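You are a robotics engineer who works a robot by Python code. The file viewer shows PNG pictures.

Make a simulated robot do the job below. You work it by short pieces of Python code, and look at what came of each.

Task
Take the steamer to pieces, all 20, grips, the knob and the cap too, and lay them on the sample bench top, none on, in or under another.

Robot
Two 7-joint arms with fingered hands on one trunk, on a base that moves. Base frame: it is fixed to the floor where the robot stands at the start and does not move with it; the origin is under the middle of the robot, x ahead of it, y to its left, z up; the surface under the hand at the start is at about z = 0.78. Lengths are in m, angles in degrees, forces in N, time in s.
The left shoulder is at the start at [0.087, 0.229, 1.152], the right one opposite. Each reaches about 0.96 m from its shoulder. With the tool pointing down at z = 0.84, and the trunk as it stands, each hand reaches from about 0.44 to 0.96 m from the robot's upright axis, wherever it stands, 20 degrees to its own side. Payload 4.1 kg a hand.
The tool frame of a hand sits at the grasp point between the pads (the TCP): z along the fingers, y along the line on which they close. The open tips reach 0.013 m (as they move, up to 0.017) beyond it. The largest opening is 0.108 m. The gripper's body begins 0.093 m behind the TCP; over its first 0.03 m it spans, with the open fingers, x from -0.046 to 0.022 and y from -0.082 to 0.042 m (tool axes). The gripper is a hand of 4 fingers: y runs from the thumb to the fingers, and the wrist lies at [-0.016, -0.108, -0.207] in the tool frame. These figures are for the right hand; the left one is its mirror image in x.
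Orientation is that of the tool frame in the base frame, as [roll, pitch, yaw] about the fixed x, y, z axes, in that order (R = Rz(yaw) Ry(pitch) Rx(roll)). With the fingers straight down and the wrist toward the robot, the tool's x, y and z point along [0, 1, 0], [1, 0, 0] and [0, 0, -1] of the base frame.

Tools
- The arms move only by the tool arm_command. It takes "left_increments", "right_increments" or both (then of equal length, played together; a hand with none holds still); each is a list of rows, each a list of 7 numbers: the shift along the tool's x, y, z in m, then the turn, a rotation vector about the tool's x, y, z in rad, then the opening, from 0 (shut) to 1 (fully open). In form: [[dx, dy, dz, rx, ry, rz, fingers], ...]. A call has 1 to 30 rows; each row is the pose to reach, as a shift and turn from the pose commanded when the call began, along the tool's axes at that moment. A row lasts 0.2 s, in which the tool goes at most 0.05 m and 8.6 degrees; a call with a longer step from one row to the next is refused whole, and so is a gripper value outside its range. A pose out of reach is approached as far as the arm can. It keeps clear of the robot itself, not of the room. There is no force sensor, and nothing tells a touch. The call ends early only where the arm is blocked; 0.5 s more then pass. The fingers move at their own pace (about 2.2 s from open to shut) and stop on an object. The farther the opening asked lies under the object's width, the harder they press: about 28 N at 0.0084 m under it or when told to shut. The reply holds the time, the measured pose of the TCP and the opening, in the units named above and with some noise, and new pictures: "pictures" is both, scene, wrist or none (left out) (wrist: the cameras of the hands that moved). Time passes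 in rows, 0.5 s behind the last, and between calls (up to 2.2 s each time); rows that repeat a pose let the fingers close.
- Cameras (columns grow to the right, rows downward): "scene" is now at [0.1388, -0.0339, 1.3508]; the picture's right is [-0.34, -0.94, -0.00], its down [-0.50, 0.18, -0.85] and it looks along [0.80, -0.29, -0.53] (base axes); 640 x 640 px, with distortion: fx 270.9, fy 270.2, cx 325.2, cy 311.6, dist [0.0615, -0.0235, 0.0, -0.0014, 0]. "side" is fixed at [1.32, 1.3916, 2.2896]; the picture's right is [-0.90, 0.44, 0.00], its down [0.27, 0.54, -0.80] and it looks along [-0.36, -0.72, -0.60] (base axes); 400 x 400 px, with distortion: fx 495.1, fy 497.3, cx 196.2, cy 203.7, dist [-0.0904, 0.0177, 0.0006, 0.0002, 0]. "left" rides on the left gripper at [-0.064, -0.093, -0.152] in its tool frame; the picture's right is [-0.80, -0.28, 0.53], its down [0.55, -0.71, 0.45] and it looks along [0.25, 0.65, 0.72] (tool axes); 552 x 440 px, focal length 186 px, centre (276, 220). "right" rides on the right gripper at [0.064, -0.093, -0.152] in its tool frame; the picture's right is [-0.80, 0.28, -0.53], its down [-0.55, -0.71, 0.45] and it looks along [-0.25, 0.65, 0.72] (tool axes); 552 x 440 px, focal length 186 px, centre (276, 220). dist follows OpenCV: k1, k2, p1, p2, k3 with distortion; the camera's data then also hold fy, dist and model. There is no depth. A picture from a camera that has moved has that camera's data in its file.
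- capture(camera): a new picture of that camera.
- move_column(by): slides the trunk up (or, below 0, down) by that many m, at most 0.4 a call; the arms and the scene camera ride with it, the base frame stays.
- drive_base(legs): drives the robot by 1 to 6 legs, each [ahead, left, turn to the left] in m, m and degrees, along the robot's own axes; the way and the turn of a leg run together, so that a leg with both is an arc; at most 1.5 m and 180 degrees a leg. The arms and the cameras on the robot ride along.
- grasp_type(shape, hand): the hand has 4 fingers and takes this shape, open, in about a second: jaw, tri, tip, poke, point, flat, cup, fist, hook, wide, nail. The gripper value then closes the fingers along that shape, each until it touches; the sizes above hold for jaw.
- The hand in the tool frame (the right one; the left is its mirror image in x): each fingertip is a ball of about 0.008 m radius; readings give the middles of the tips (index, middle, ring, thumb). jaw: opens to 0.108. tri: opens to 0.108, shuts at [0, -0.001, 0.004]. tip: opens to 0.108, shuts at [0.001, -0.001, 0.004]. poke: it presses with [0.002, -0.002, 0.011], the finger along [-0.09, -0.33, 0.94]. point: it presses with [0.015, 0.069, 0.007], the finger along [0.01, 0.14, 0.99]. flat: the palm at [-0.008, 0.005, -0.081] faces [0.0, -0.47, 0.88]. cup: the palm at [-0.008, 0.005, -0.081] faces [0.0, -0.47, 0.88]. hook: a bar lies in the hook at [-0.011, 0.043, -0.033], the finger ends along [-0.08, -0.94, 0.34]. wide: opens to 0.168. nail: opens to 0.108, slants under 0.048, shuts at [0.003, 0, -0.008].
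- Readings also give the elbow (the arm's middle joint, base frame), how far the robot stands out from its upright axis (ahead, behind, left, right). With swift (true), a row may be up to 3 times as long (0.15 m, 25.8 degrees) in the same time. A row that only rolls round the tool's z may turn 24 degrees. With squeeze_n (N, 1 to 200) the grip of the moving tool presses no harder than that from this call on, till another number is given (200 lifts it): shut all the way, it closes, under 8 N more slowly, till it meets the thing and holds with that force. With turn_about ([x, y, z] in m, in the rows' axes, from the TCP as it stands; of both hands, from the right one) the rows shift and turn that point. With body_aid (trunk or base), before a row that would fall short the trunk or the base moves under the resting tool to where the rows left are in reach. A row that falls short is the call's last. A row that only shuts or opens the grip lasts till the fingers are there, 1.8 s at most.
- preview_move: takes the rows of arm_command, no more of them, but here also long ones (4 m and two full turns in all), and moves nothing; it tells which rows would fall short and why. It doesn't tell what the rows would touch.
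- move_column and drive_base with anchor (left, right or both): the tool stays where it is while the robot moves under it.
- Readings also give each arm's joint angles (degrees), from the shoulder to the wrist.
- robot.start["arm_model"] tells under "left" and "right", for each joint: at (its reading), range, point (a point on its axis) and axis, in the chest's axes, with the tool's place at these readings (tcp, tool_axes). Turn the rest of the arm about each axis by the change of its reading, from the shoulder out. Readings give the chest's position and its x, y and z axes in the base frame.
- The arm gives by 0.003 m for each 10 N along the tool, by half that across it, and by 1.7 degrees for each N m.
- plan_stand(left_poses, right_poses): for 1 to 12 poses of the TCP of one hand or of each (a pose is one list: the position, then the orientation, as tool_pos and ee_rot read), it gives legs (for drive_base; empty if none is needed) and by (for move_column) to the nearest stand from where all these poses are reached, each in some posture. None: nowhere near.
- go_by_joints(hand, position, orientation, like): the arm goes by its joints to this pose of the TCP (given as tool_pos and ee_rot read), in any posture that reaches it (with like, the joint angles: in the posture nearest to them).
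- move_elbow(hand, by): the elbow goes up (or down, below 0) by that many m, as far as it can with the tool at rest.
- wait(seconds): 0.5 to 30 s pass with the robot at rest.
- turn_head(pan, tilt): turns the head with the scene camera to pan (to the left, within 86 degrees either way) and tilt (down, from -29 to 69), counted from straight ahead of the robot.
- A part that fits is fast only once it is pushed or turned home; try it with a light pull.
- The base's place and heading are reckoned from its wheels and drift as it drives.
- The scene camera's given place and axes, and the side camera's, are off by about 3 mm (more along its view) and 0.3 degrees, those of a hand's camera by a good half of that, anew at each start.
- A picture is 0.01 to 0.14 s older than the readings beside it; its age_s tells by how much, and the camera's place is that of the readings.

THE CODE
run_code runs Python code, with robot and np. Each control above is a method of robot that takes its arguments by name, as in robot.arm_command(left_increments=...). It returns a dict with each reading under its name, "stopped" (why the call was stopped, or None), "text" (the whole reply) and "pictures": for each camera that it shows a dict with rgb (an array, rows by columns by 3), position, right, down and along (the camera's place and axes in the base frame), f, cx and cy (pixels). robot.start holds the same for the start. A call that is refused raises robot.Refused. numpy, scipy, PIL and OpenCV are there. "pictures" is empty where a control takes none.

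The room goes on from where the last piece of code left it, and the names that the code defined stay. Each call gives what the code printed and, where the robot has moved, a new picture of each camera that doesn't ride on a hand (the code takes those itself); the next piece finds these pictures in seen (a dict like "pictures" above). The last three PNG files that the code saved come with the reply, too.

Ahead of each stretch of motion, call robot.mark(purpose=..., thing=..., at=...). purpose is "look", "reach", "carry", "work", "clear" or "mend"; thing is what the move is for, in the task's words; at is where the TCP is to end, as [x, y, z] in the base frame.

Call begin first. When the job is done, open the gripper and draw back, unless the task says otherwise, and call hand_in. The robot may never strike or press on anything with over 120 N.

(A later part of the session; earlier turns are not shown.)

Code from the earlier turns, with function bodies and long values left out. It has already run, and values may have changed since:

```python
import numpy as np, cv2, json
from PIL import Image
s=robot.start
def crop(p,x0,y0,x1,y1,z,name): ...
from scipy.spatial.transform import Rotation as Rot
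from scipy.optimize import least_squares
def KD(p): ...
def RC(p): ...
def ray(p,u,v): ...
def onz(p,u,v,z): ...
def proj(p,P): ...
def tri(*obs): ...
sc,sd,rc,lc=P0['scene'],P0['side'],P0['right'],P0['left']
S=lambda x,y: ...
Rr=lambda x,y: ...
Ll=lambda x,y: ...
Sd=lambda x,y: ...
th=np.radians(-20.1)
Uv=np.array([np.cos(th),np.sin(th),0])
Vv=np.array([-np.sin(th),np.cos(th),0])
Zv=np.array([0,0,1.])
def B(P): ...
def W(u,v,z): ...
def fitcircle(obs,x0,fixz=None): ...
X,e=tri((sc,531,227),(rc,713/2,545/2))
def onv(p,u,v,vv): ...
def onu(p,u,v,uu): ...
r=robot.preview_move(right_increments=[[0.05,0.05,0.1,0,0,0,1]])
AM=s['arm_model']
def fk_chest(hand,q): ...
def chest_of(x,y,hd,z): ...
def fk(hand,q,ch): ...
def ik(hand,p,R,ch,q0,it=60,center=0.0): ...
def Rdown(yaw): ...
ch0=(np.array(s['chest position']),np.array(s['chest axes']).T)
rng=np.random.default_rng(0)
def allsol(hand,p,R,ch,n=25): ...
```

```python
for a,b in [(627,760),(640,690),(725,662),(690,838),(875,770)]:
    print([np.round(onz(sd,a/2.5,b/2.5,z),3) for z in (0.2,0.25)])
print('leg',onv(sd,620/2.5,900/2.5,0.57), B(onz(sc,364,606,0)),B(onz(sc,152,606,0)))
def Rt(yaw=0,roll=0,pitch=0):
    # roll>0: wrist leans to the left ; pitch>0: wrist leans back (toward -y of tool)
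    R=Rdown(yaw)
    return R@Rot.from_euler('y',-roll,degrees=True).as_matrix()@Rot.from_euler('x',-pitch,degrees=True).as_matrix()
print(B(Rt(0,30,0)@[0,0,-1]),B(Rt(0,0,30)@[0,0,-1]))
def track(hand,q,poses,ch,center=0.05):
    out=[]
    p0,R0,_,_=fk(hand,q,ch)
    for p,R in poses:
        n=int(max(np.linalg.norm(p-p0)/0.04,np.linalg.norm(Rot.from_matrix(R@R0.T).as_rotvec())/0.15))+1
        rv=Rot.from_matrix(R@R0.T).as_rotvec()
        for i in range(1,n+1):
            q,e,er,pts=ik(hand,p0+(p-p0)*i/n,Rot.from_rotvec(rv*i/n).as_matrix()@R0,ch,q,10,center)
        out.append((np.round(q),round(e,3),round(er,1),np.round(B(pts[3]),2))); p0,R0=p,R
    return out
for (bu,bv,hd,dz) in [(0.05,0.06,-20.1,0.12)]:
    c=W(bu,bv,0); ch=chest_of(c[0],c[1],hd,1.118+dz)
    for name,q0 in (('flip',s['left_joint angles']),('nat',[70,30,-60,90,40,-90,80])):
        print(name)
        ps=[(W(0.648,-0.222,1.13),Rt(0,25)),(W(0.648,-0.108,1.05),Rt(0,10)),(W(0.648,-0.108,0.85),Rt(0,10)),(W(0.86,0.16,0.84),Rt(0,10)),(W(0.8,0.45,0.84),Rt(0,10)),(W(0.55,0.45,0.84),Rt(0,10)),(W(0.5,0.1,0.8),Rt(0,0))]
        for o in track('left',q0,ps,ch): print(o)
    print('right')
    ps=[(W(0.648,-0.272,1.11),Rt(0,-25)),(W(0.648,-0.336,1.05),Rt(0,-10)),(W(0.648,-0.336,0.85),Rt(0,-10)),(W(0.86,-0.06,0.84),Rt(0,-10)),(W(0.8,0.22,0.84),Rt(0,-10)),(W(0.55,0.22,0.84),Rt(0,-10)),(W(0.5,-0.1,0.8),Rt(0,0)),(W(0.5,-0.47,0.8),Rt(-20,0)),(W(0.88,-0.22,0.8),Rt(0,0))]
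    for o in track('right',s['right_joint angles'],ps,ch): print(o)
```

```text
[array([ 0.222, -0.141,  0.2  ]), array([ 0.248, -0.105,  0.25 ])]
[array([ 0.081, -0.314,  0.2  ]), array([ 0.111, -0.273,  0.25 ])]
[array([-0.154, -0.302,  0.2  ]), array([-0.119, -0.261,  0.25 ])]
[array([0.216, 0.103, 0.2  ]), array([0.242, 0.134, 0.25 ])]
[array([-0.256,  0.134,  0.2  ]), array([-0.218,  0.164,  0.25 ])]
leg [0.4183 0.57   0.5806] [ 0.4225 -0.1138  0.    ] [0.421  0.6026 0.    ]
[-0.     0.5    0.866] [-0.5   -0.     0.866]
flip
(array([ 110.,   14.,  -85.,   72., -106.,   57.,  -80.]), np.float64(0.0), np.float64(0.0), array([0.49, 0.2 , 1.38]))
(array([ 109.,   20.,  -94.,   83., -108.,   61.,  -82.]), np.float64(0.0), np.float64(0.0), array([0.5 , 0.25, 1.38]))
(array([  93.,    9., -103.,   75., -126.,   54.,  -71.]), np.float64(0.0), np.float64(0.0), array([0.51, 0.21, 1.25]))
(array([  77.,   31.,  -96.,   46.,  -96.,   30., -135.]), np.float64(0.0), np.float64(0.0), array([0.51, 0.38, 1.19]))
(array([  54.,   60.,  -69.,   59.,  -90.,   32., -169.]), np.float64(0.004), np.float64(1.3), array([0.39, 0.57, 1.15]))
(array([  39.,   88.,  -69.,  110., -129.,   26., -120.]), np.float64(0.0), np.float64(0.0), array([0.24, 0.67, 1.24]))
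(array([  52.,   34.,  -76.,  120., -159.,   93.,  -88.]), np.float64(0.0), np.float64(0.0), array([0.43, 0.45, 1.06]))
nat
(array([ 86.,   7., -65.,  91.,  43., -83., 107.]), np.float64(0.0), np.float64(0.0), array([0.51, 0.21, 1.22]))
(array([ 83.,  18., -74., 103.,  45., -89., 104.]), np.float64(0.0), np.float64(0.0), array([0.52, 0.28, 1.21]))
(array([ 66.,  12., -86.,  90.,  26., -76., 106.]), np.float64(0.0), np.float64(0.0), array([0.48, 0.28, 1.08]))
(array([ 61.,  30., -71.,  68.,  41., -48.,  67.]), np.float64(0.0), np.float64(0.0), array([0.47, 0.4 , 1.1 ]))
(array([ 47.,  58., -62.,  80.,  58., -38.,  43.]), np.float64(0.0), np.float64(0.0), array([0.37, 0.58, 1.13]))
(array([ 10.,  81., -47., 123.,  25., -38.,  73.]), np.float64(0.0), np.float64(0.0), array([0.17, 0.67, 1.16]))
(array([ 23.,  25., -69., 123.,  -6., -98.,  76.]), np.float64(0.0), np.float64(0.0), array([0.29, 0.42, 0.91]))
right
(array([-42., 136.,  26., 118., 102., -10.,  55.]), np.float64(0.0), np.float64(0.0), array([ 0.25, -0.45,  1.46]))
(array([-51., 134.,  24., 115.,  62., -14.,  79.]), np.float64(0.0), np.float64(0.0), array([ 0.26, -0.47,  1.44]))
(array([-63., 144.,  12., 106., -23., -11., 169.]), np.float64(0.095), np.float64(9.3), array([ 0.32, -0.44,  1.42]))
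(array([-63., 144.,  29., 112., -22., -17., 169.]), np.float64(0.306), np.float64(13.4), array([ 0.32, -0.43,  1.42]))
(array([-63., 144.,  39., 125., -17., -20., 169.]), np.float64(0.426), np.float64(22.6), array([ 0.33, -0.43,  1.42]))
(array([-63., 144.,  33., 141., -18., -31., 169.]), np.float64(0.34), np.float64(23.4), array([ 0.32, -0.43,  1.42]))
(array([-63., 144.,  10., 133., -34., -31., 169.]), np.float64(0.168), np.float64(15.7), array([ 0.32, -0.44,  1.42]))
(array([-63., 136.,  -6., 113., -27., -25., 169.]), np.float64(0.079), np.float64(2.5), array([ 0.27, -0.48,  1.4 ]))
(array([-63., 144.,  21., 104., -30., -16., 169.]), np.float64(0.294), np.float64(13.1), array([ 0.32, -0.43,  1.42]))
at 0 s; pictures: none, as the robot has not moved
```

```python
def jpath(hand,qa,qb,ch,n=8):
    for t in np.linspace(0,1,n+1):
        q=np.array(qa)*(1-t)+np.array(qb)*t; p,R,pts,_=fk(hand,q,ch); print(round(t,2),'tcp',B(p).round(2),'wr',B(pts[5]).round(2),'el',B(pts[3]).round(2))
c=W(0.05,0.06,0); ch1=chest_of(c[0],c[1],-20.1,1.118+0.12)
for q,pts in allsol('left',W(0.62,-0.17,1.22),Rt(0,25),ch1,30): print('L',q.round(),B(pts[3]))
for q,pts in allsol('right',W(0.62,-0.30,1.22),Rt(0,-25),ch1,30): print('R',q.round(),B(pts[3]))
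qn=ik('left',W(0.62,-0.12,1.22),Rt(0,25),ch1,[70,10,-55,95,40,-90,90],60,0)[0]; print(qn.round())
jpath('left',s['left_joint angles'],qn,ch0)
qr=ik('right',W(0.62,-0.30,1.22),Rt(0,-25),ch1,[40,60,-30,110,60,-70,50],60,0)[0]; print(qr.round())
jpath('right',s['right_joint angles'],qr,ch0)
```

```text
L [ 112.   24.  -75.   82. -104.   67.  -82.] [0.49   0.2632 1.4138]
L [ 162.    4. -139.  103.  118.   -2.  117.] [0.2576 0.0841 1.5739]
L [109.  25. -79. 105.  65. -71. 120.] [0.4971 0.2754 1.3977]
R [ 70. 102. -56. 122. 102. -50.  50.] [ 0.1969 -0.5351  1.3634]
R [123.   8. 115.  99. -76. -98. -67.] [ 0.4607 -0.0784  1.4538]
R [-28. 123.  34. 115. 117. -37.  42.] [ 0.1836 -0.4961  1.4388]
R [132.  12. 128. 122.  98.  89.  89.] [ 0.4317 -0.083   1.4999]
R [  48.   95.  -32.   98.  -71.   60. -153.] [ 0.2232 -0.5414  1.3138]
R [  69.  100.  -60.  100.  -64.   52. -157.] [ 0.211  -0.5353  1.3539]
R [-15. 144. -11. 109.  18.  25. 141.] [ 0.1983 -0.4102  1.5316]
R [ 37.  91. -13. 120.  95. -65.  53.] [ 0.2215 -0.5458  1.2849]
R [ 54. 100. -36. 121. 100. -54.  51.] [ 0.2022 -0.5399  1.3419]
[  80.   12.  -45.  109.   44. -104.   98.]
0.0 tcp [0.67 0.14 1.33] wr [0.56 0.12 1.54] el [0.31 0.27 1.38]
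0.12 tcp [ 0.69 -0.02  1.33] wr [0.56 0.09 1.49] el [0.33 0.28 1.35]
0.25 tcp [ 0.66 -0.12  1.4 ] wr [0.55 0.07 1.45] el [0.35 0.3  1.31]
0.38 tcp [ 0.65 -0.13  1.48] wr [0.54 0.06 1.42] el [0.36 0.31 1.27]
0.5 tcp [ 0.68 -0.08  1.5 ] wr [0.53 0.06 1.39] el [0.37 0.32 1.24]
0.62 tcp [ 0.72 -0.02  1.44] wr [0.52 0.07 1.37] el [0.38 0.32 1.2 ]
0.75 tcp [0.73 0.   1.32] wr [0.5  0.07 1.34] el [0.38 0.33 1.15]
0.88 tcp [0.68 0.01 1.2 ] wr [0.49 0.08 1.31] el [0.38 0.34 1.11]
1.0 tcp [0.6  0.03 1.1 ] wr [0.47 0.08 1.28] el [0.37 0.34 1.07]
[ 34.  83.  -4. 120.  91. -74.  53.]
0.0 tcp [ 0.57 -0.34  1.29] wr [ 0.47 -0.4   1.49] el [ 0.3  -0.54  1.23]
0.12 tcp [ 0.59 -0.33  1.26] wr [ 0.49 -0.39  1.47] el [ 0.31 -0.54  1.21]
0.25 tcp [ 0.61 -0.32  1.24] wr [ 0.51 -0.39  1.44] el [ 0.31 -0.54  1.2 ]
0.38 tcp [ 0.62 -0.3   1.21] wr [ 0.53 -0.38  1.41] el [ 0.33 -0.54  1.18]
0.5 tcp [ 0.64 -0.28  1.19] wr [ 0.55 -0.37  1.38] el [ 0.34 -0.53  1.17]
0.62 tcp [ 0.65 -0.25  1.16] wr [ 0.56 -0.35  1.35] el [ 0.35 -0.53  1.15]
0.75 tcp [ 0.66 -0.22  1.14] wr [ 0.58 -0.33  1.33] el [ 0.36 -0.52  1.14]
0.88 tcp [ 0.66 -0.18  1.12] wr [ 0.59 -0.3   1.3 ] el [ 0.38 -0.51  1.13]
1.0 tcp [ 0.66 -0.14  1.1 ] wr [ 0.6  -0.28  1.28] el [ 0.39 -0.5   1.12]
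at 0 s; pictures: none, as the robot has not moved
```

```python
ST={'r':s}; CMD={}; G={'left':1.0,'right':1.0}
def pose(h,r=None):
    r=r or ST['r']; return np.array(r[h+'_tool_pos']),Rot.from_euler('xyz',r[h+'_ee_rot'],degrees=True).as_matrix()
def sync(*hs):
    for h in hs or ('left','right'): CMD[h]=pose(h)
def ang(Ra,Rb): return np.degrees(np.linalg.norm(Rot.from_matrix(Ra.T@Rb).as_rotvec()))
def report(r=None):
    r=r or ST['r']
    print('t',r['t'],'stopped',r['stopped'],'base',r['robot x, y, heading'],'chest z',r['chest position'][2])
    for h in ('left','right'):
        p,R=pose(h,r); c=CMD.get(h,(p,R))
        print(' ',h,'B',B(p),'err mm',np.round(B(p-c[0])*1000,1),'deg',round(ang(R,c[1]),1),'w',r[h+'_width'],r[h+'_shape'],'q',np.round(r[h+'_joint angles']).astype(int),'elb',B(r[h+'_elbow']).round(2))
def upd(r):
    if 'left_tool_pos' in r: ST['r']=r
    return r
def leg_to(u,v,hd=-20.1):
    x,y,h=ST['r']['robot x, y, heading']; d=W(u,v,0)[:2]-[x,y]; dh=hd-h
    a=np.radians(h+dh/2); k=np.sinc(np.radians(dh/2)/np.pi)
    return [float((np.cos(a)*d[0]+np.sin(a)*d[1])/k),float((-np.sin(a)*d[0]+np.cos(a)*d[1])/k),float(dh)]
KNOB=np.array([0.5325,-0.431,1.129]); CAP=np.array([0.5157,-0.4776,1.106])
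print(B(KNOB),B(CAP),leg_to(0.05,0.06))
robot.mark(purpose='reach',thing='the knob and the cap on the steamer lid',at=KNOB.tolist())
r=upd(robot.move_column(by=0.12,anchor='both')); report()
r=upd(robot.drive_base(legs=[leg_to(0.05,0.06)],anchor='both')); report(); print(r['text'])
```

```text
[ 0.6482 -0.2218  1.129 ] [ 0.6484 -0.2713  1.106 ] [0.057722542866430214, 0.04933499730076429, -20.200000000000003]
t 2.4 stopped None base [0.0025, 0.0008, 0.1] chest z 1.2357
  left B [0.6718 0.1389 1.3267] err mm [0. 0. 0.] deg 0.0 w 0.1076 jaw q [ 117   27  -71   56  -99   88 -125] elb [0.33 0.34 1.45]
  right B [ 0.5732 -0.346   1.28  ] err mm [0. 0. 0.] deg 0.0 w 0.108 jaw q [   2   86   49  124   94 -103   32] elb [ 0.3  -0.55  1.23]
t 6.2 stopped None base [0.0638, 0.0375, -20.2] chest z 1.2356
  left B [0.6711 0.1365 1.3279] err mm [0. 0. 0.] deg 0.0 w 0.1076 jaw q [ 116   51  -73   84  -97   99 -104] elb [0.44 0.42 1.47]
  right B [ 0.5717 -0.3472  1.2823] err mm [0. 0. 0.] deg 0.0 w 0.108 jaw q [  0 123  20 116 119 -55  14] elb [ 0.15 -0.5   1.46]
t: 6.2
left_tool_pos: [0.6771, -0.1024, 1.3279]
left_ee_rot: [180.0, 0.0, 89.8]
left_width: 0.1076
left_shape: jaw
left_fingertips: [[-0.009, 0.0607, 0.0044], [0.0099, 0.0616, 0.0037], [0.0283, 0.0621, -0.0002], [0.0074, -0.0608, 0.0016]]
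left_joint angles: [115.6, 50.6, -73.3, 84.3, -97.3, 99.1, -104.5]
left_elbow: [0.5607, 0.2423, 1.4685]
right_tool_pos: [0.4176, -0.5225, 1.2823]
right_ee_rot: [-179.9, 0.1, 90.0]
right_width: 0.108
right_shape: jaw
right_fingertips: [[0.0086, 0.061, 0.0037], [-0.0109, 0.0618, 0.0045], [-0.0281, 0.0617, 0.0004], [-0.007, -0.0611, 0.0017]]
right_joint angles: [0.4, 123.1, 19.8, 115.8, 119.2, -55.1, 14.5]
right_elbow: [-0.0317, -0.5156, 1.4589]
trunk travel left (down, up): [-0.743, 0.197]
robot x, y, heading: [0.0638, 0.0375, -20.2]
stands out: [0.699, 0.289, 0.43, 0.641]
chest position: [0.0692, 0.0353, 1.2356]
chest axes: [[0.9377, -0.3473, -0.0034], [0.3474, 0.9377, 0.0012], [0.0027, -0.0022, 1.0]]
head pan, tilt: [-19.8, 31.7]
at 6 s; pictures: scene, side
```

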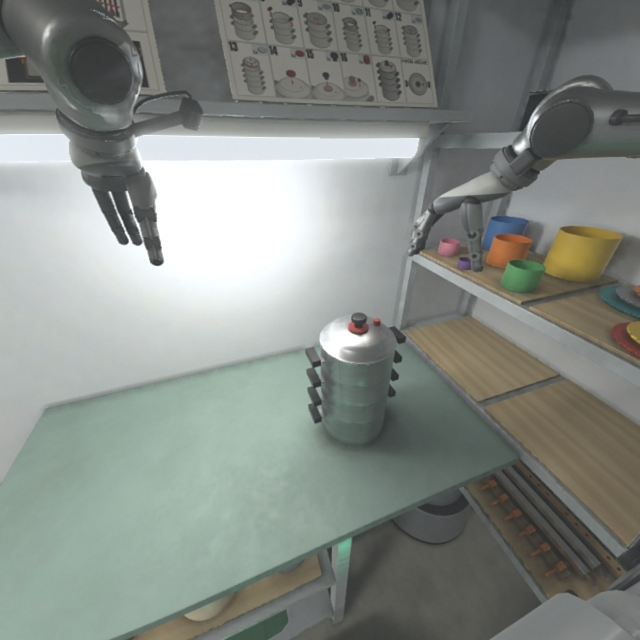

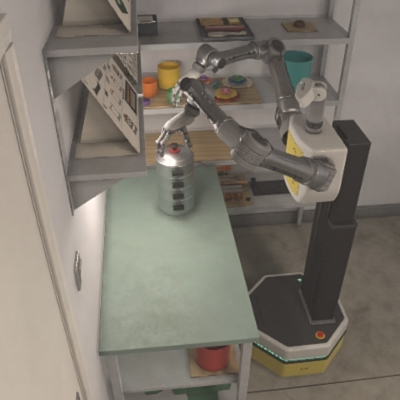

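```python
robot.mark(purpose='look',thing='instruction sheet of the steamer',at=list(ST['r']['right_tool_pos']))
r=upd(robot.turn_head(pan=-22,tilt=8))
p=r['pictures']['scene']; SHEET=p
crop(p,0,0,640,640,1.6,'a.png')
```

```text
at 8 s; pictures: scene, side, a.png
```

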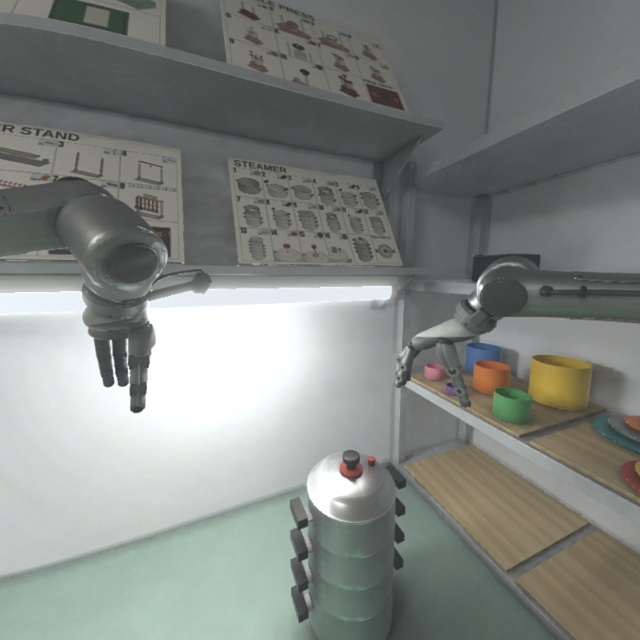

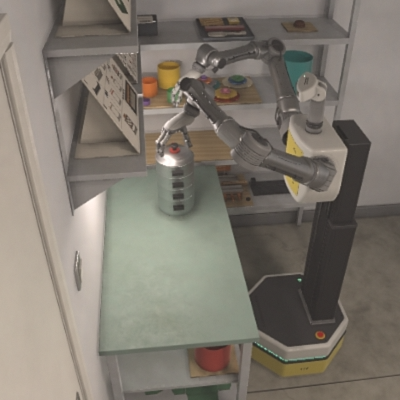

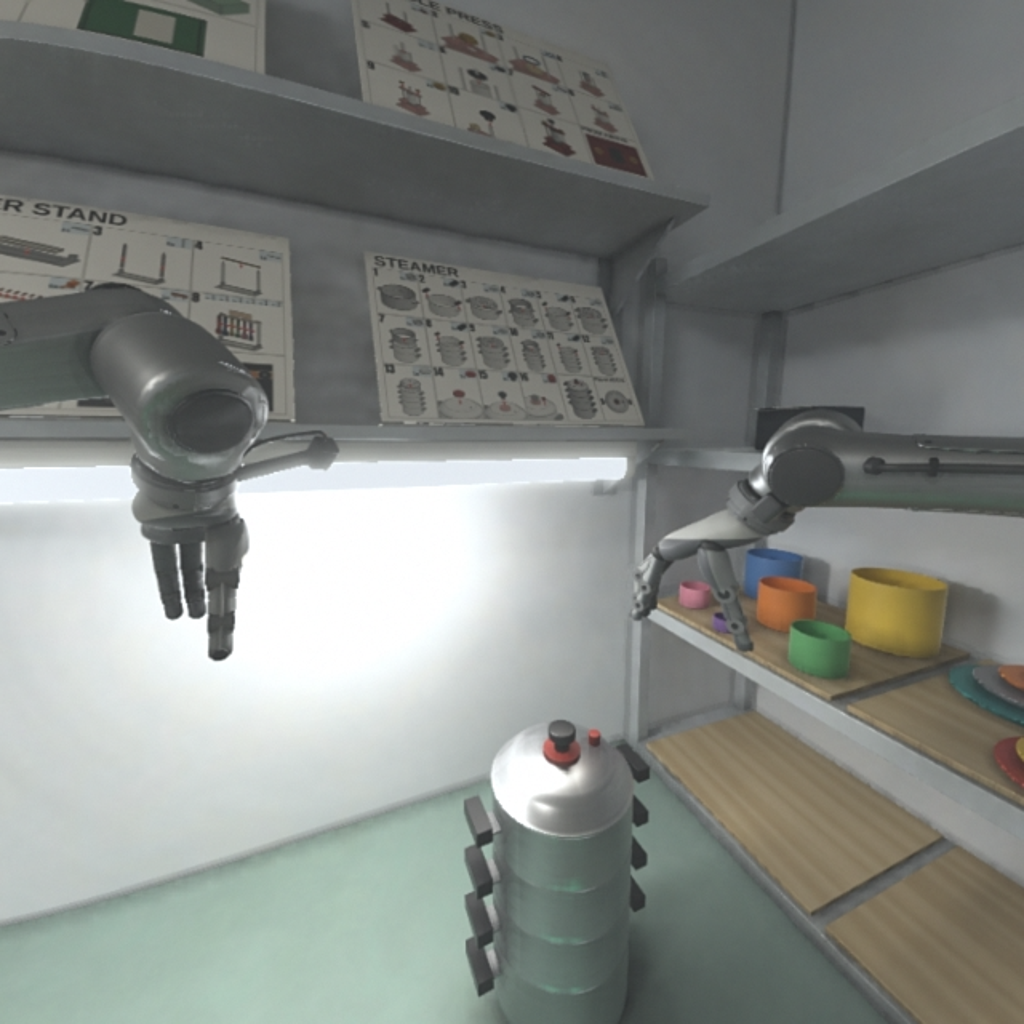

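```python
def cap(cam,n=1):
    ps=[robot.capture(camera=cam)['pictures'][cam] for i in range(n)]
    p=dict(ps[-1])
    if n>1:
        p['rgb']=np.mean([q['rgb'].astype(float) for q in ps],0).round().astype(np.uint8)
        for k in ('position','right','down','along'): p[k]=np.mean([q[k] for q in ps],0)
    return p
p=cap('scene',8)
src=np.float32([[364,252],[601,287],[645,425],[382,423]])/1.6-0.5
Hm=cv2.getPerspectiveTransform(src,np.float32([[0,0],[1500,0],[1500,900],[0,900]]))
im=cv2.warpPerspective(p['rgb'],Hm,(1500,900),flags=cv2.INTER_LANCZOS4).astype(float)
im=np.clip((im-25)*255/130,0,255).astype(np.uint8)
Image.fromarray(im).save('a.png')
pr=cap('right',3); pl=cap('left',3)
Image.fromarray(np.hstack([pl['rgb'],pr['rgb']])).save('b.png')
```

```text
at 8 s; pictures: a.png, b.png
```

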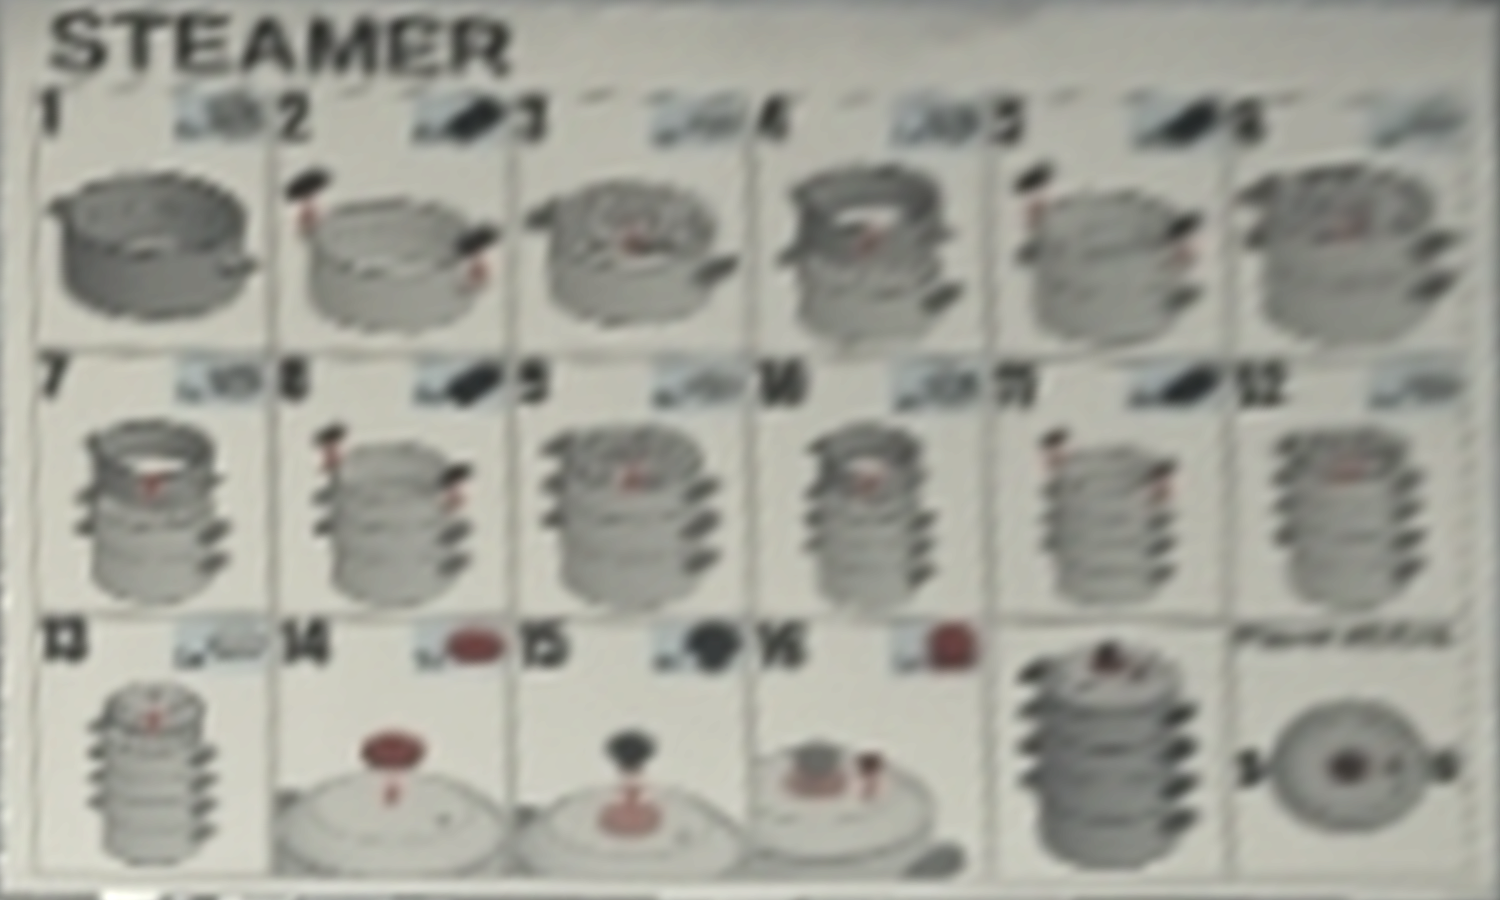

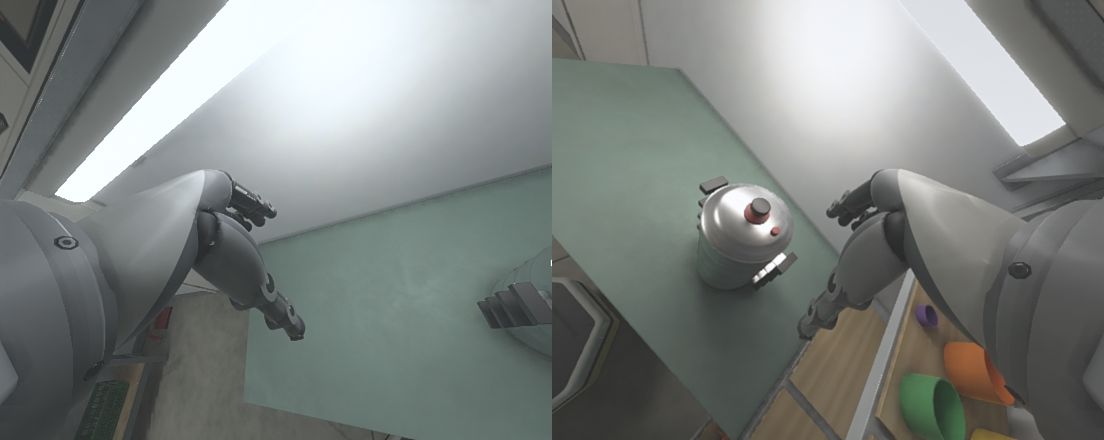

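```python
robot.mark(purpose='look',thing='the steamer lid',at=list(ST['r']['right_tool_pos']))
r=upd(robot.turn_head(pan=-8,tilt=30))
p=cap('scene',8); SC1=p
im=p['rgb'][0:135,290:560].astype(float); im=np.clip((im-25)*255/130,0,255).astype(np.uint8)
crop(im,0,0,270,135,6,'a.png')
u,v=proj(p,W(0.648,-0.222,0.97))[0]; print(u,v)
crop(p,int(u-70),int(v-80),int(u+70),int(v+80),7,'b.png')
```

```text
404.89462181608775 387.86348806613256
at 9 s; pictures: scene, side, a.png, b.png
```

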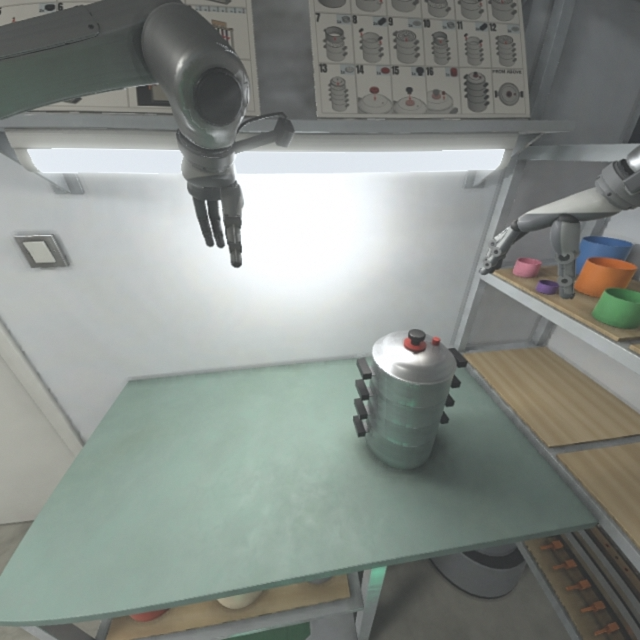

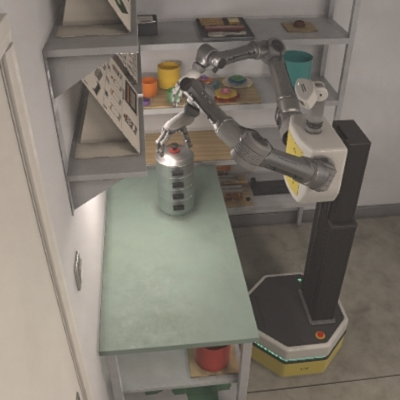

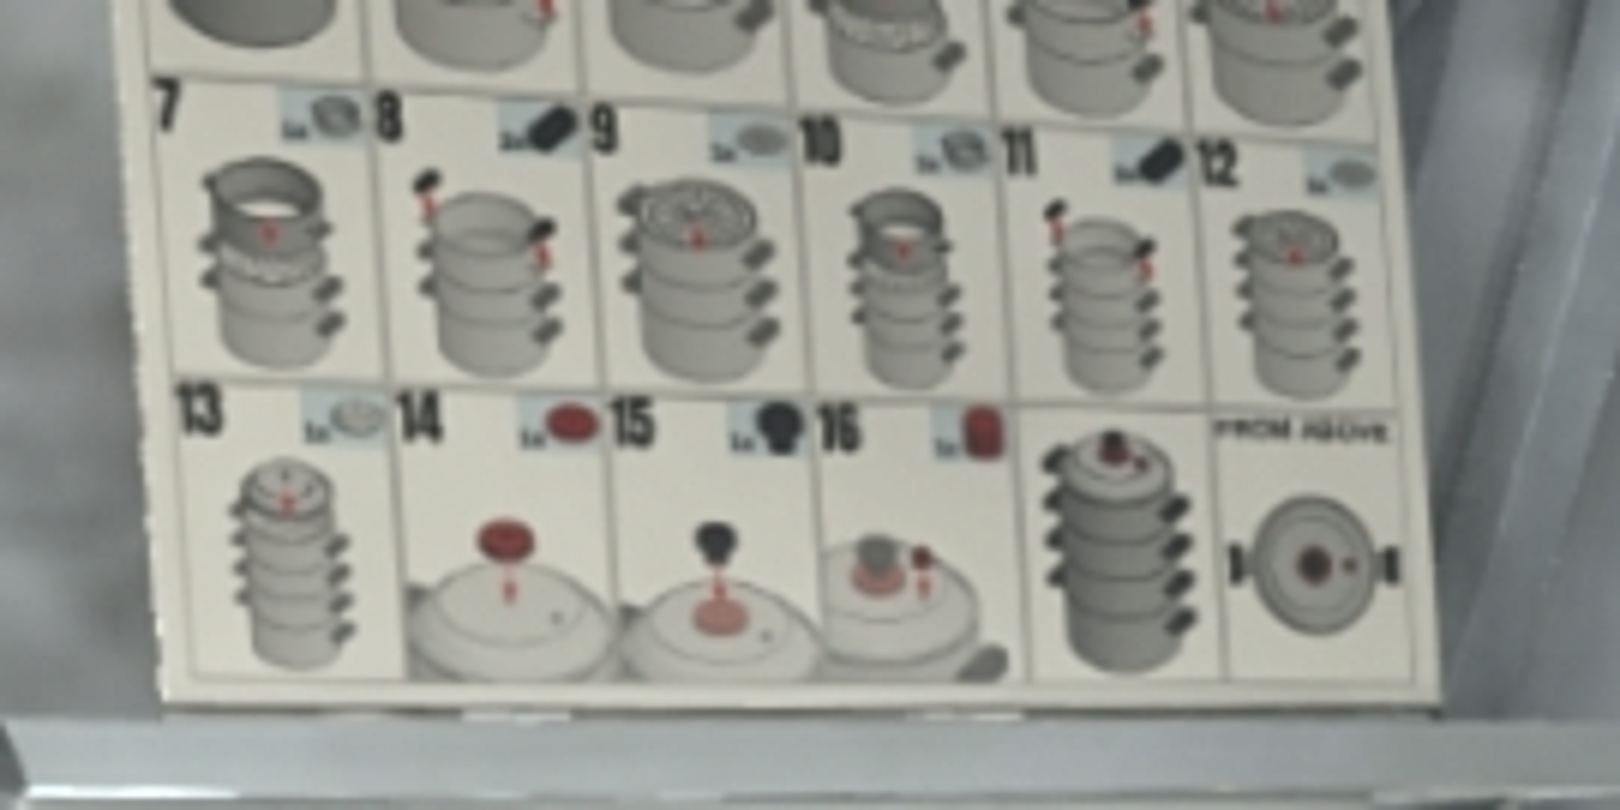

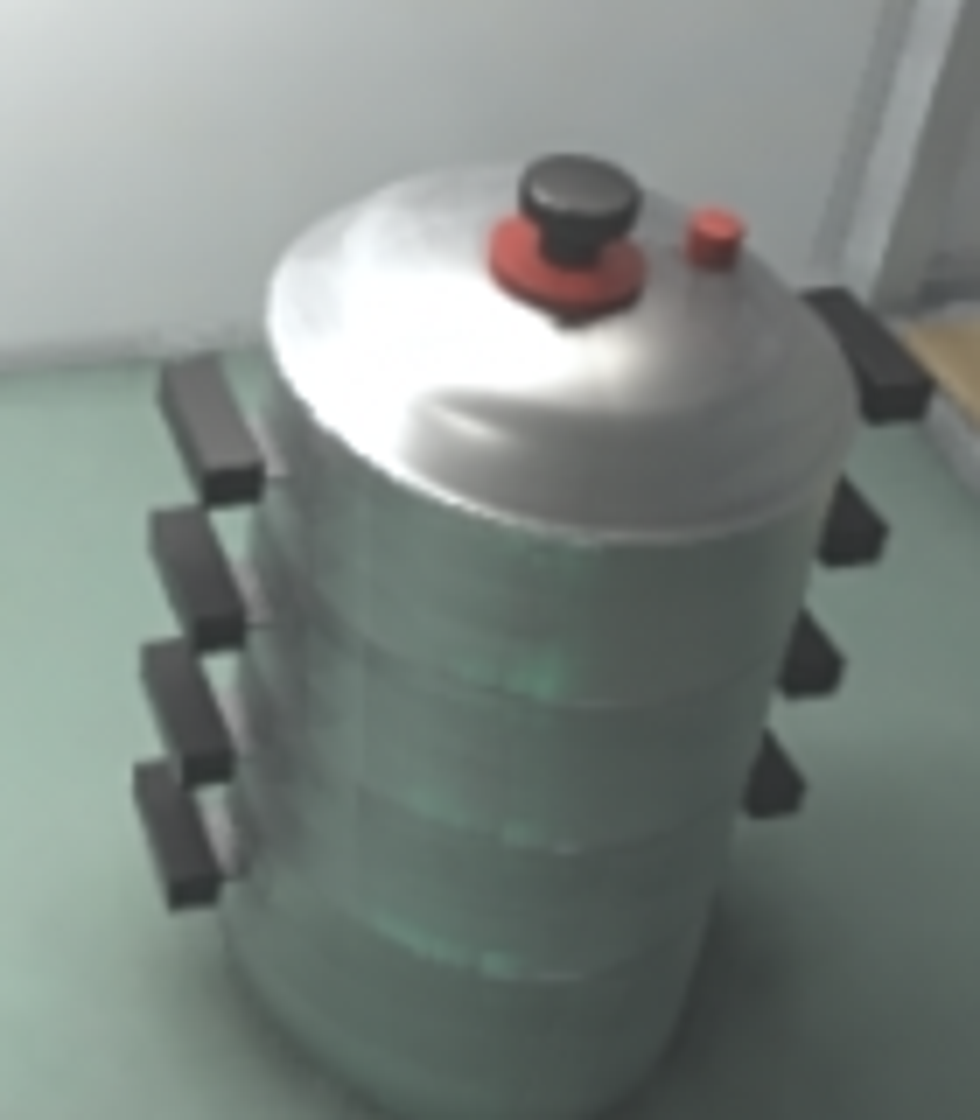

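```python
def circle(c,r,n=48):
    a=np.linspace(0,2*np.pi,n+1); return np.array(c)+np.c_[r*np.cos(a),r*np.sin(a),0*a]
def box(c,du,dv,dz,yaw=0):
    R=Rot.from_euler('z',yaw-20.1,degrees=True).as_matrix()
    t=[np.array(c)+R@[a*du/2,b*dv/2,0] for a,b in ((1,1),(1,-1),(-1,-1),(-1,1),(1,1))]
    b=[x-[0,0,dz] for x in t]
    return [np.array(t),np.array(b)]+[np.array([t[i],b[i]]) for i in range(4)]
def view(p,center=None,half=60,z=6,lines=(),name=None,gain=1.0,box_=None):
    if box_ is None:
        u,v=proj(p,center)[0]; hw,hh=(half,half) if np.isscalar(half) else half
        x0,y0=int(u-hw),int(v-hh); x1,y1=x0+2*hw,y0+2*hh
    else: x0,y0,x1,y1=box_
    im=np.array(Image.fromarray(p['rgb']).crop((x0,y0,x1,y1)).resize((int((x1-x0)*z),int((y1-y0)*z)),Image.BICUBIC))
    if gain!=1: im=np.clip(255*(im/255.)**(1/gain),0,255).astype(np.uint8)
    im=np.ascontiguousarray(im)
    for L in lines:
        L=np.atleast_2d(L)
        if ((L-p['position'])@np.array(p['along'])).min()<0.02: continue
        q=((proj(p,L)-[x0,y0])*z-0.5)
        if len(q)==1: cv2.circle(im,tuple(int(a) for a in q[0].round()),3,(255,255,0),-1)
        else: cv2.polylines(im,[(q*16).round().astype(np.int32)],False,(0,255,255),1,cv2.LINE_AA,4)
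    if name: Image.fromarray(im).save(name); print(name,'origin',x0,y0,'zoom',z)
    return im
seg=lambda a,b,n=20: np.linspace(a,b,n)
L=[seg(W(0.3,-0.6,1.13),W(1.0,-0.6,1.13)),seg(W(0.3,-0.6,0.78),W(1.0,-0.6,0.78)),seg(W(1.0,-0.6,0.78),W(1.0,-0.6,1.47)),
   seg(W(0.4,-0.585,0.78),W(0.4,0.615,0.78)),seg(W(1.0,-0.585,0.78),W(1.0,0.615,0.78)),seg(W(0.4,0.615,0.78),W(1,0.615,0.78))]
a=view(SC1,box_=(0,0,640,640),z=1.4,lines=L); b=view(pr,box_=(0,0,552,440),z=896/440,lines=L)
Image.fromarray(np.hstack([a,b[:896]])).save('a.png')
def model(k=4):
    L=[]
    for i in range(k):
        L.append(circle(W(0.648,-0.222,0.872+0.066*i),0.09))
        for sg in (1,-1): L+=box(W(0.648,-0.222+sg*0.114,0.859+0.066*i),0.052,0.02,0.014)
    return L
L=model()+[circle(W(0.648,-0.222,1.135),0.018),circle(W(0.648,-0.222,1.105),0.024),circle(W(0.648,-0.2715,1.113),0.008)]
a=view(SC1,W(0.648,-0.222,0.97),(70,80),6,L); b=view(pr,W(0.648,-0.222,1.0),(70,80),6,L)
Image.fromarray(np.hstack([a,b])).save('b.png')
def chest(): r=ST['r']; return (np.array(r['chest position']),np.array(r['chest axes']).T)
qr=ik('right',W(0.63,-0.32,1.18),Rt(0,-30),chest(),[40,60,-30,110,60,-70,50],60,0)[0]; print(qr.round())
jpath('right',ST['r']['right_joint angles'],qr,chest())
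```

```text
Traceback (most recent call last):
  File "code13", line 29, in <module>
    Image.fromarray(np.hstack([a,b[:896]])).save('a.png')
                    ~~~~~~~~~^^^^^^^^^^^^^
ValueError: all the input array dimensions except for the concatenation axis must match exactly, but along dimension 0, the array at index 0 has size 896 and the array at index 1 has size 895
at 9 s; pictures: none, as the robot has not moved
```

```python
def hs(ims,name):
    H=max(i.shape[0] for i in ims)
    Image.fromarray(np.hstack([np.pad(i,((0,H-i.shape[0]),(0,4),(0,0))) for i in ims])).save(name)
hs([a,b],'a.png')
def model(k=4):
    L=[]
    for i in range(k):
        L.append(circle(W(0.648,-0.222,0.872+0.066*i),0.09))
        for sg in (1,-1): L+=box(W(0.648,-0.222+sg*0.114,0.859+0.066*i),0.052,0.02,0.014)
    return L
L=model()+[circle(W(0.648,-0.222,1.135),0.018),circle(W(0.648,-0.222,1.105),0.024),circle(W(0.648,-0.2715,1.113),0.008)]
a=view(SC1,W(0.648,-0.222,0.97),(70,80),6,L); b=view(pr,W(0.648,-0.222,1.0),(70,80),6,L)
hs([a,b],'b.png')
def chest(): r=ST['r']; return (np.array(r['chest position']),np.array(r['chest axes']).T)
qr=ik('right',W(0.63,-0.32,1.18),Rt(0,-30),chest(),[40,60,-30,110,60,-70,50],60,0)[0]; print(qr.round())
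jpath('right',ST['r']['right_joint angles'],qr,chest())
```

```text
[ 26.  82.  -2. 118.  92. -67.  49.]
0.0 tcp [ 0.57 -0.34  1.29] wr [ 0.47 -0.4   1.49] el [ 0.15 -0.49  1.45]
0.12 tcp [ 0.57 -0.36  1.28] wr [ 0.47 -0.42  1.48] el [ 0.14 -0.51  1.43]
0.25 tcp [ 0.57 -0.37  1.26] wr [ 0.47 -0.44  1.46] el [ 0.14 -0.53  1.4 ]
0.38 tcp [ 0.58 -0.37  1.25] wr [ 0.47 -0.45  1.45] el [ 0.15 -0.54  1.36]
0.5 tcp [ 0.59 -0.37  1.24] wr [ 0.48 -0.46  1.43] el [ 0.16 -0.55  1.33]
0.62 tcp [ 0.59 -0.37  1.22] wr [ 0.48 -0.46  1.41] el [ 0.17 -0.56  1.3 ]
0.75 tcp [ 0.61 -0.36  1.21] wr [ 0.49 -0.46  1.39] el [ 0.19 -0.56  1.27]
0.88 tcp [ 0.62 -0.34  1.19] wr [ 0.51 -0.45  1.37] el [ 0.21 -0.56  1.24]
1.0 tcp [ 0.63 -0.32  1.18] wr [ 0.52 -0.44  1.35] el [ 0.23 -0.55  1.21]
at 9 s; pictures: b.png
```

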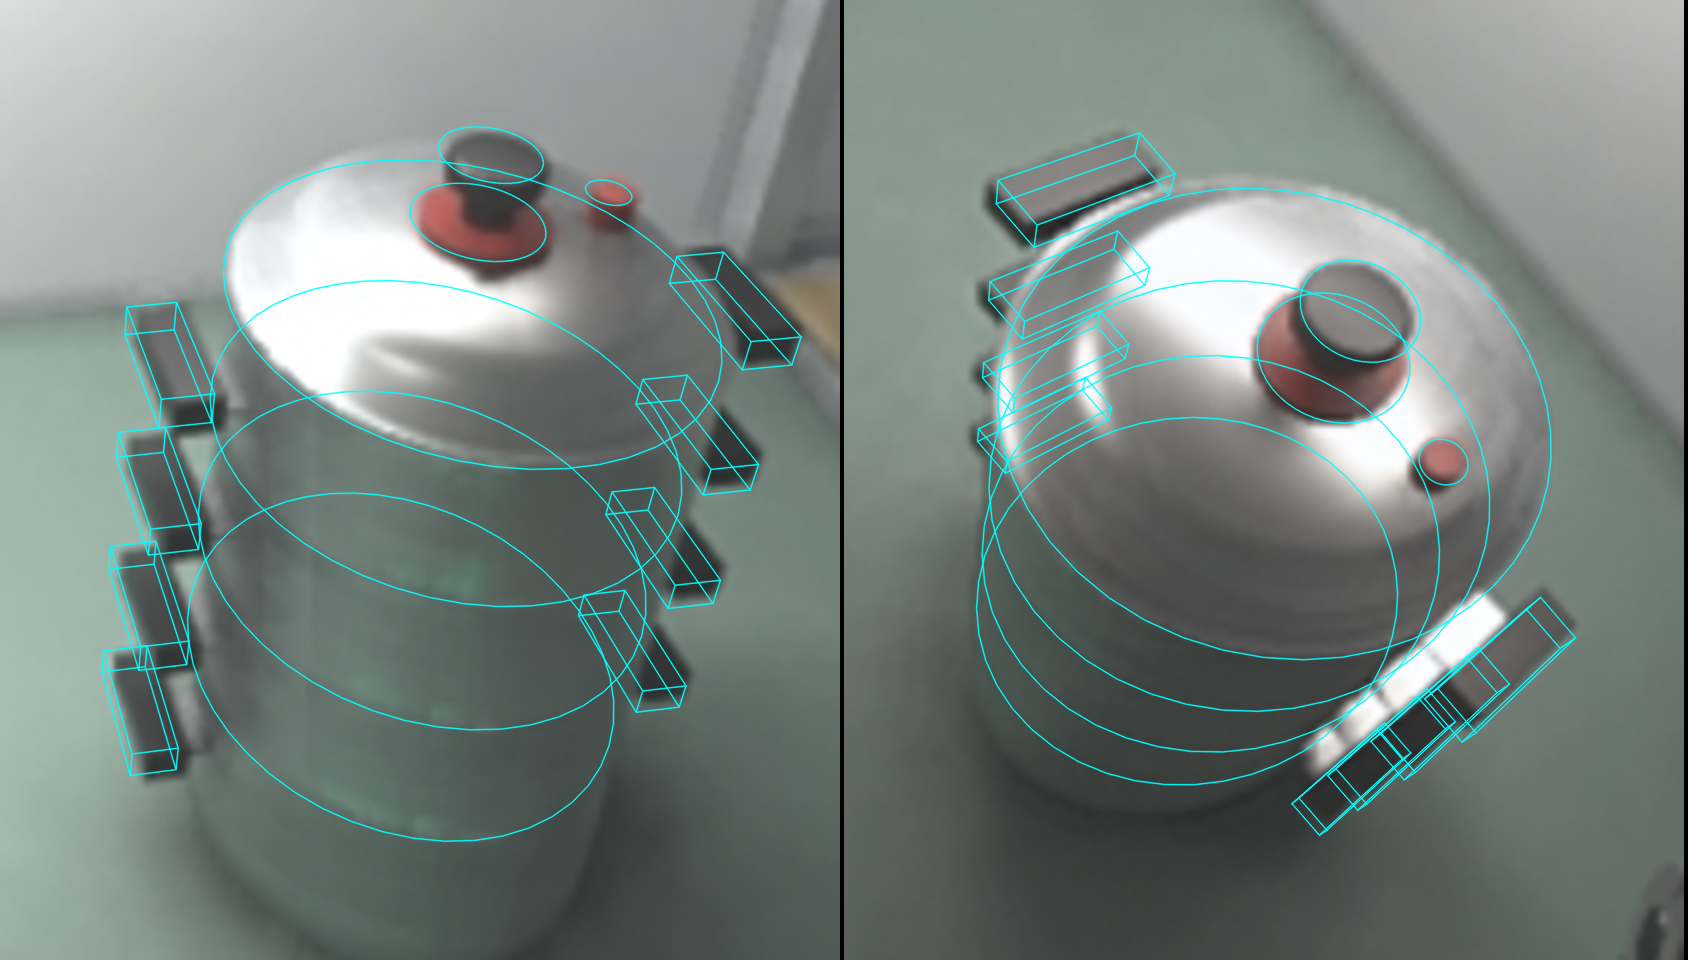

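View /workdir/runs/start0/a.png

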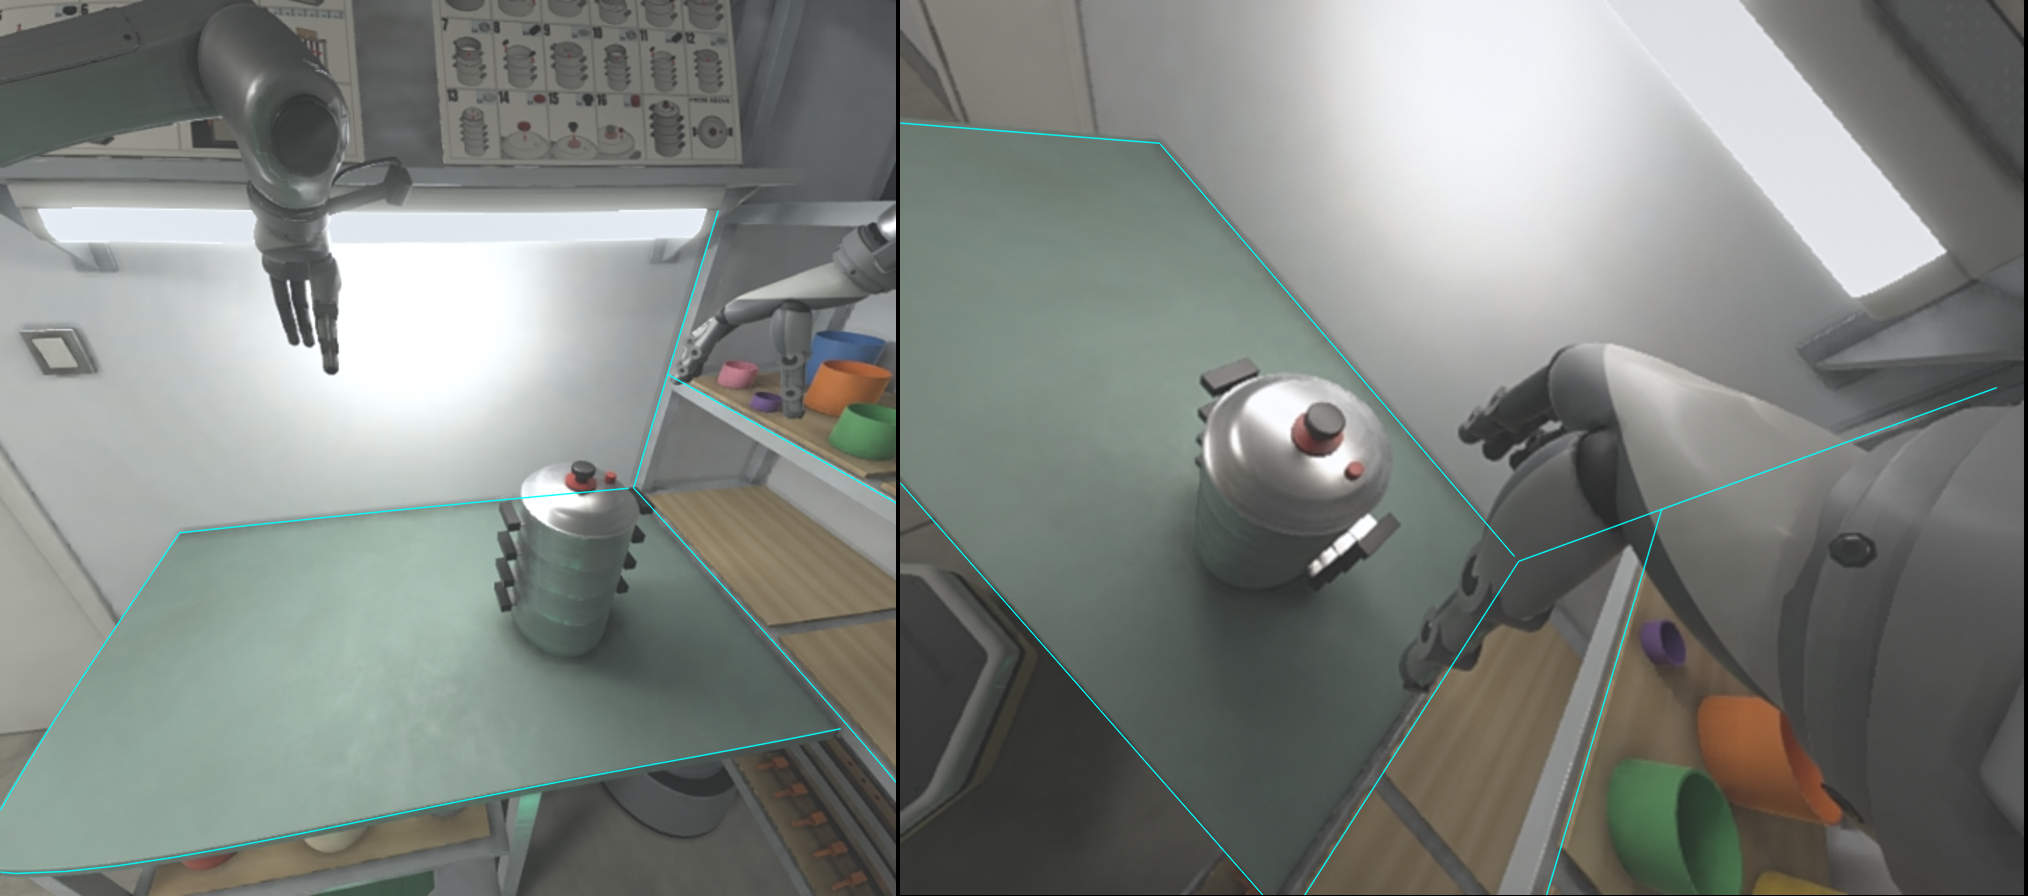

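```python
def p6(p,R): return [float(a) for a in list(p)+list(Rot.from_matrix(R).as_euler('xyz',degrees=True))]
def asif(bu,bv,hd,p,R,dz=0):
    x,y,h=ST['r']['robot x, y, heading']; T=Rot.from_euler('z',h-hd,degrees=True).as_matrix()
    return p6(T@(p-W(bu,bv,dz))+[x,y,0],T@R)
tests=[('left',W(0.648,-0.222,1.13),Rt(-15,15)),('left',W(0.648,-0.108,1.05),Rt(0,5)),('left',W(0.648,-0.108,0.85),Rt(0,5)),('left',W(0.648,-0.222,0.81),Rt(-20,0)),
 ('right',W(0.648,-0.272,1.11),Rt(0,-30)),('right',W(0.648,-0.336,1.05),Rt(0,-5)),('right',W(0.648,-0.336,0.85),Rt(0,-5)),
 ('right',W(0.86,0.30,0.83),Rt(20,-5)),('left',W(0.86,0.36,0.83),Rt(0,5)),('left',W(0.88,0.5,0.8),Rt(10,0)),('right',W(0.88,-0.3,0.8),Rt(-10,0)),('right',W(0.5,-0.47,0.8),Rt(-30,0)),('right',W(0.6,0.42,0.82),Rt(30,-5)),('left',W(0.5,0.12,0.8),Rt(-20,0))]
for st in [(0.07,0.12,-20.1),(0.07,0.12,-27)]:
    print(st)
    for h,p,R in tests:
        r=robot.plan_stand(**{h+'_poses':[asif(*st,p,R)]}); print('  ',h,B(p),r['text'].replace('\n',' '))
```

```text
(0.07, 0.12, -20.1)
   left [ 0.648 -0.222  1.13 ] legs: [[0.0, -0.075, 0.0]] by: 0.0
   left [ 0.648 -0.108  1.05 ] legs: [] by: 0.0
   left [ 0.648 -0.108  0.85 ] legs: [] by: -0.1
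   left [ 0.648 -0.222  0.81 ] legs: [[0.0, -0.15, 0.0]] by: -0.1
   right [ 0.648 -0.272  1.11 ] legs: [] by: 0.0
   right [ 0.648 -0.336  1.05 ] legs: [] by: 0.0
   right [ 0.648 -0.336  0.85 ] legs: [] by: 0.0
   right [0.86 0.3  0.83] legs: [[0.0, 0.075, 0.0], [0.0, 0.0, 30.0]] by: -0.1
   left [0.86 0.36 0.83] legs: [[0.0, 0.0, -15.0]] by: 0.0
   left [0.88 0.5  0.8 ] legs: [[0.0, 0.0, -15.0]] by: -0.2
   right [ 0.88 -0.3   0.8 ] legs: [[0.0, -0.075, 0.0], [0.0, 0.0, 15.0]] by: -0.2
   right [ 0.5  -0.47  0.8 ] legs: [] by: 0.0
   right [0.6  0.42 0.82] legs: [[0.0, 0.075, 0.0]] by: 0.0
   left [0.5  0.12 0.8 ] legs: [] by: 0.0
(0.07, 0.12, -27)
   left [ 0.648 -0.222  1.13 ] legs: [[0.0, -0.075, 0.0]] by: 0.0
   left [ 0.648 -0.108  1.05 ] legs: [] by: 0.0
   left [ 0.648 -0.108  0.85 ] legs: [] by: 0.0
   left [ 0.648 -0.222  0.81 ] legs: [[0.0, -0.15, 0.0]] by: 0.0
   right [ 0.648 -0.272  1.11 ] legs: [] by: 0.0
   right [ 0.648 -0.336  1.05 ] legs: [] by: 0.0
   right [ 0.648 -0.336  0.85 ] legs: [] by: 0.0
   right [0.86 0.3  0.83] legs: [[0.0, 0.15, 0.0], [0.0, 0.0, 30.0]] by: 0.0
   left [0.86 0.36 0.83] legs: [] by: -0.1
   left [0.88 0.5  0.8 ] legs: [[0.0, 0.075, 0.0]] by: -0.2
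   right [ 0.88 -0.3   0.8 ] legs: [[0.0, 0.0, 30.0]] by: -0.2
   right [ 0.5  -0.47  0.8 ] legs: [] by: 0.0
   right [0.6  0.42 0.82] legs: [[0.0, 0.075, 0.0]] by: -0.1
   left [0.5  0.12 0.8 ] legs: [] by: 0.0
at 9 s; pictures: scene, side
```

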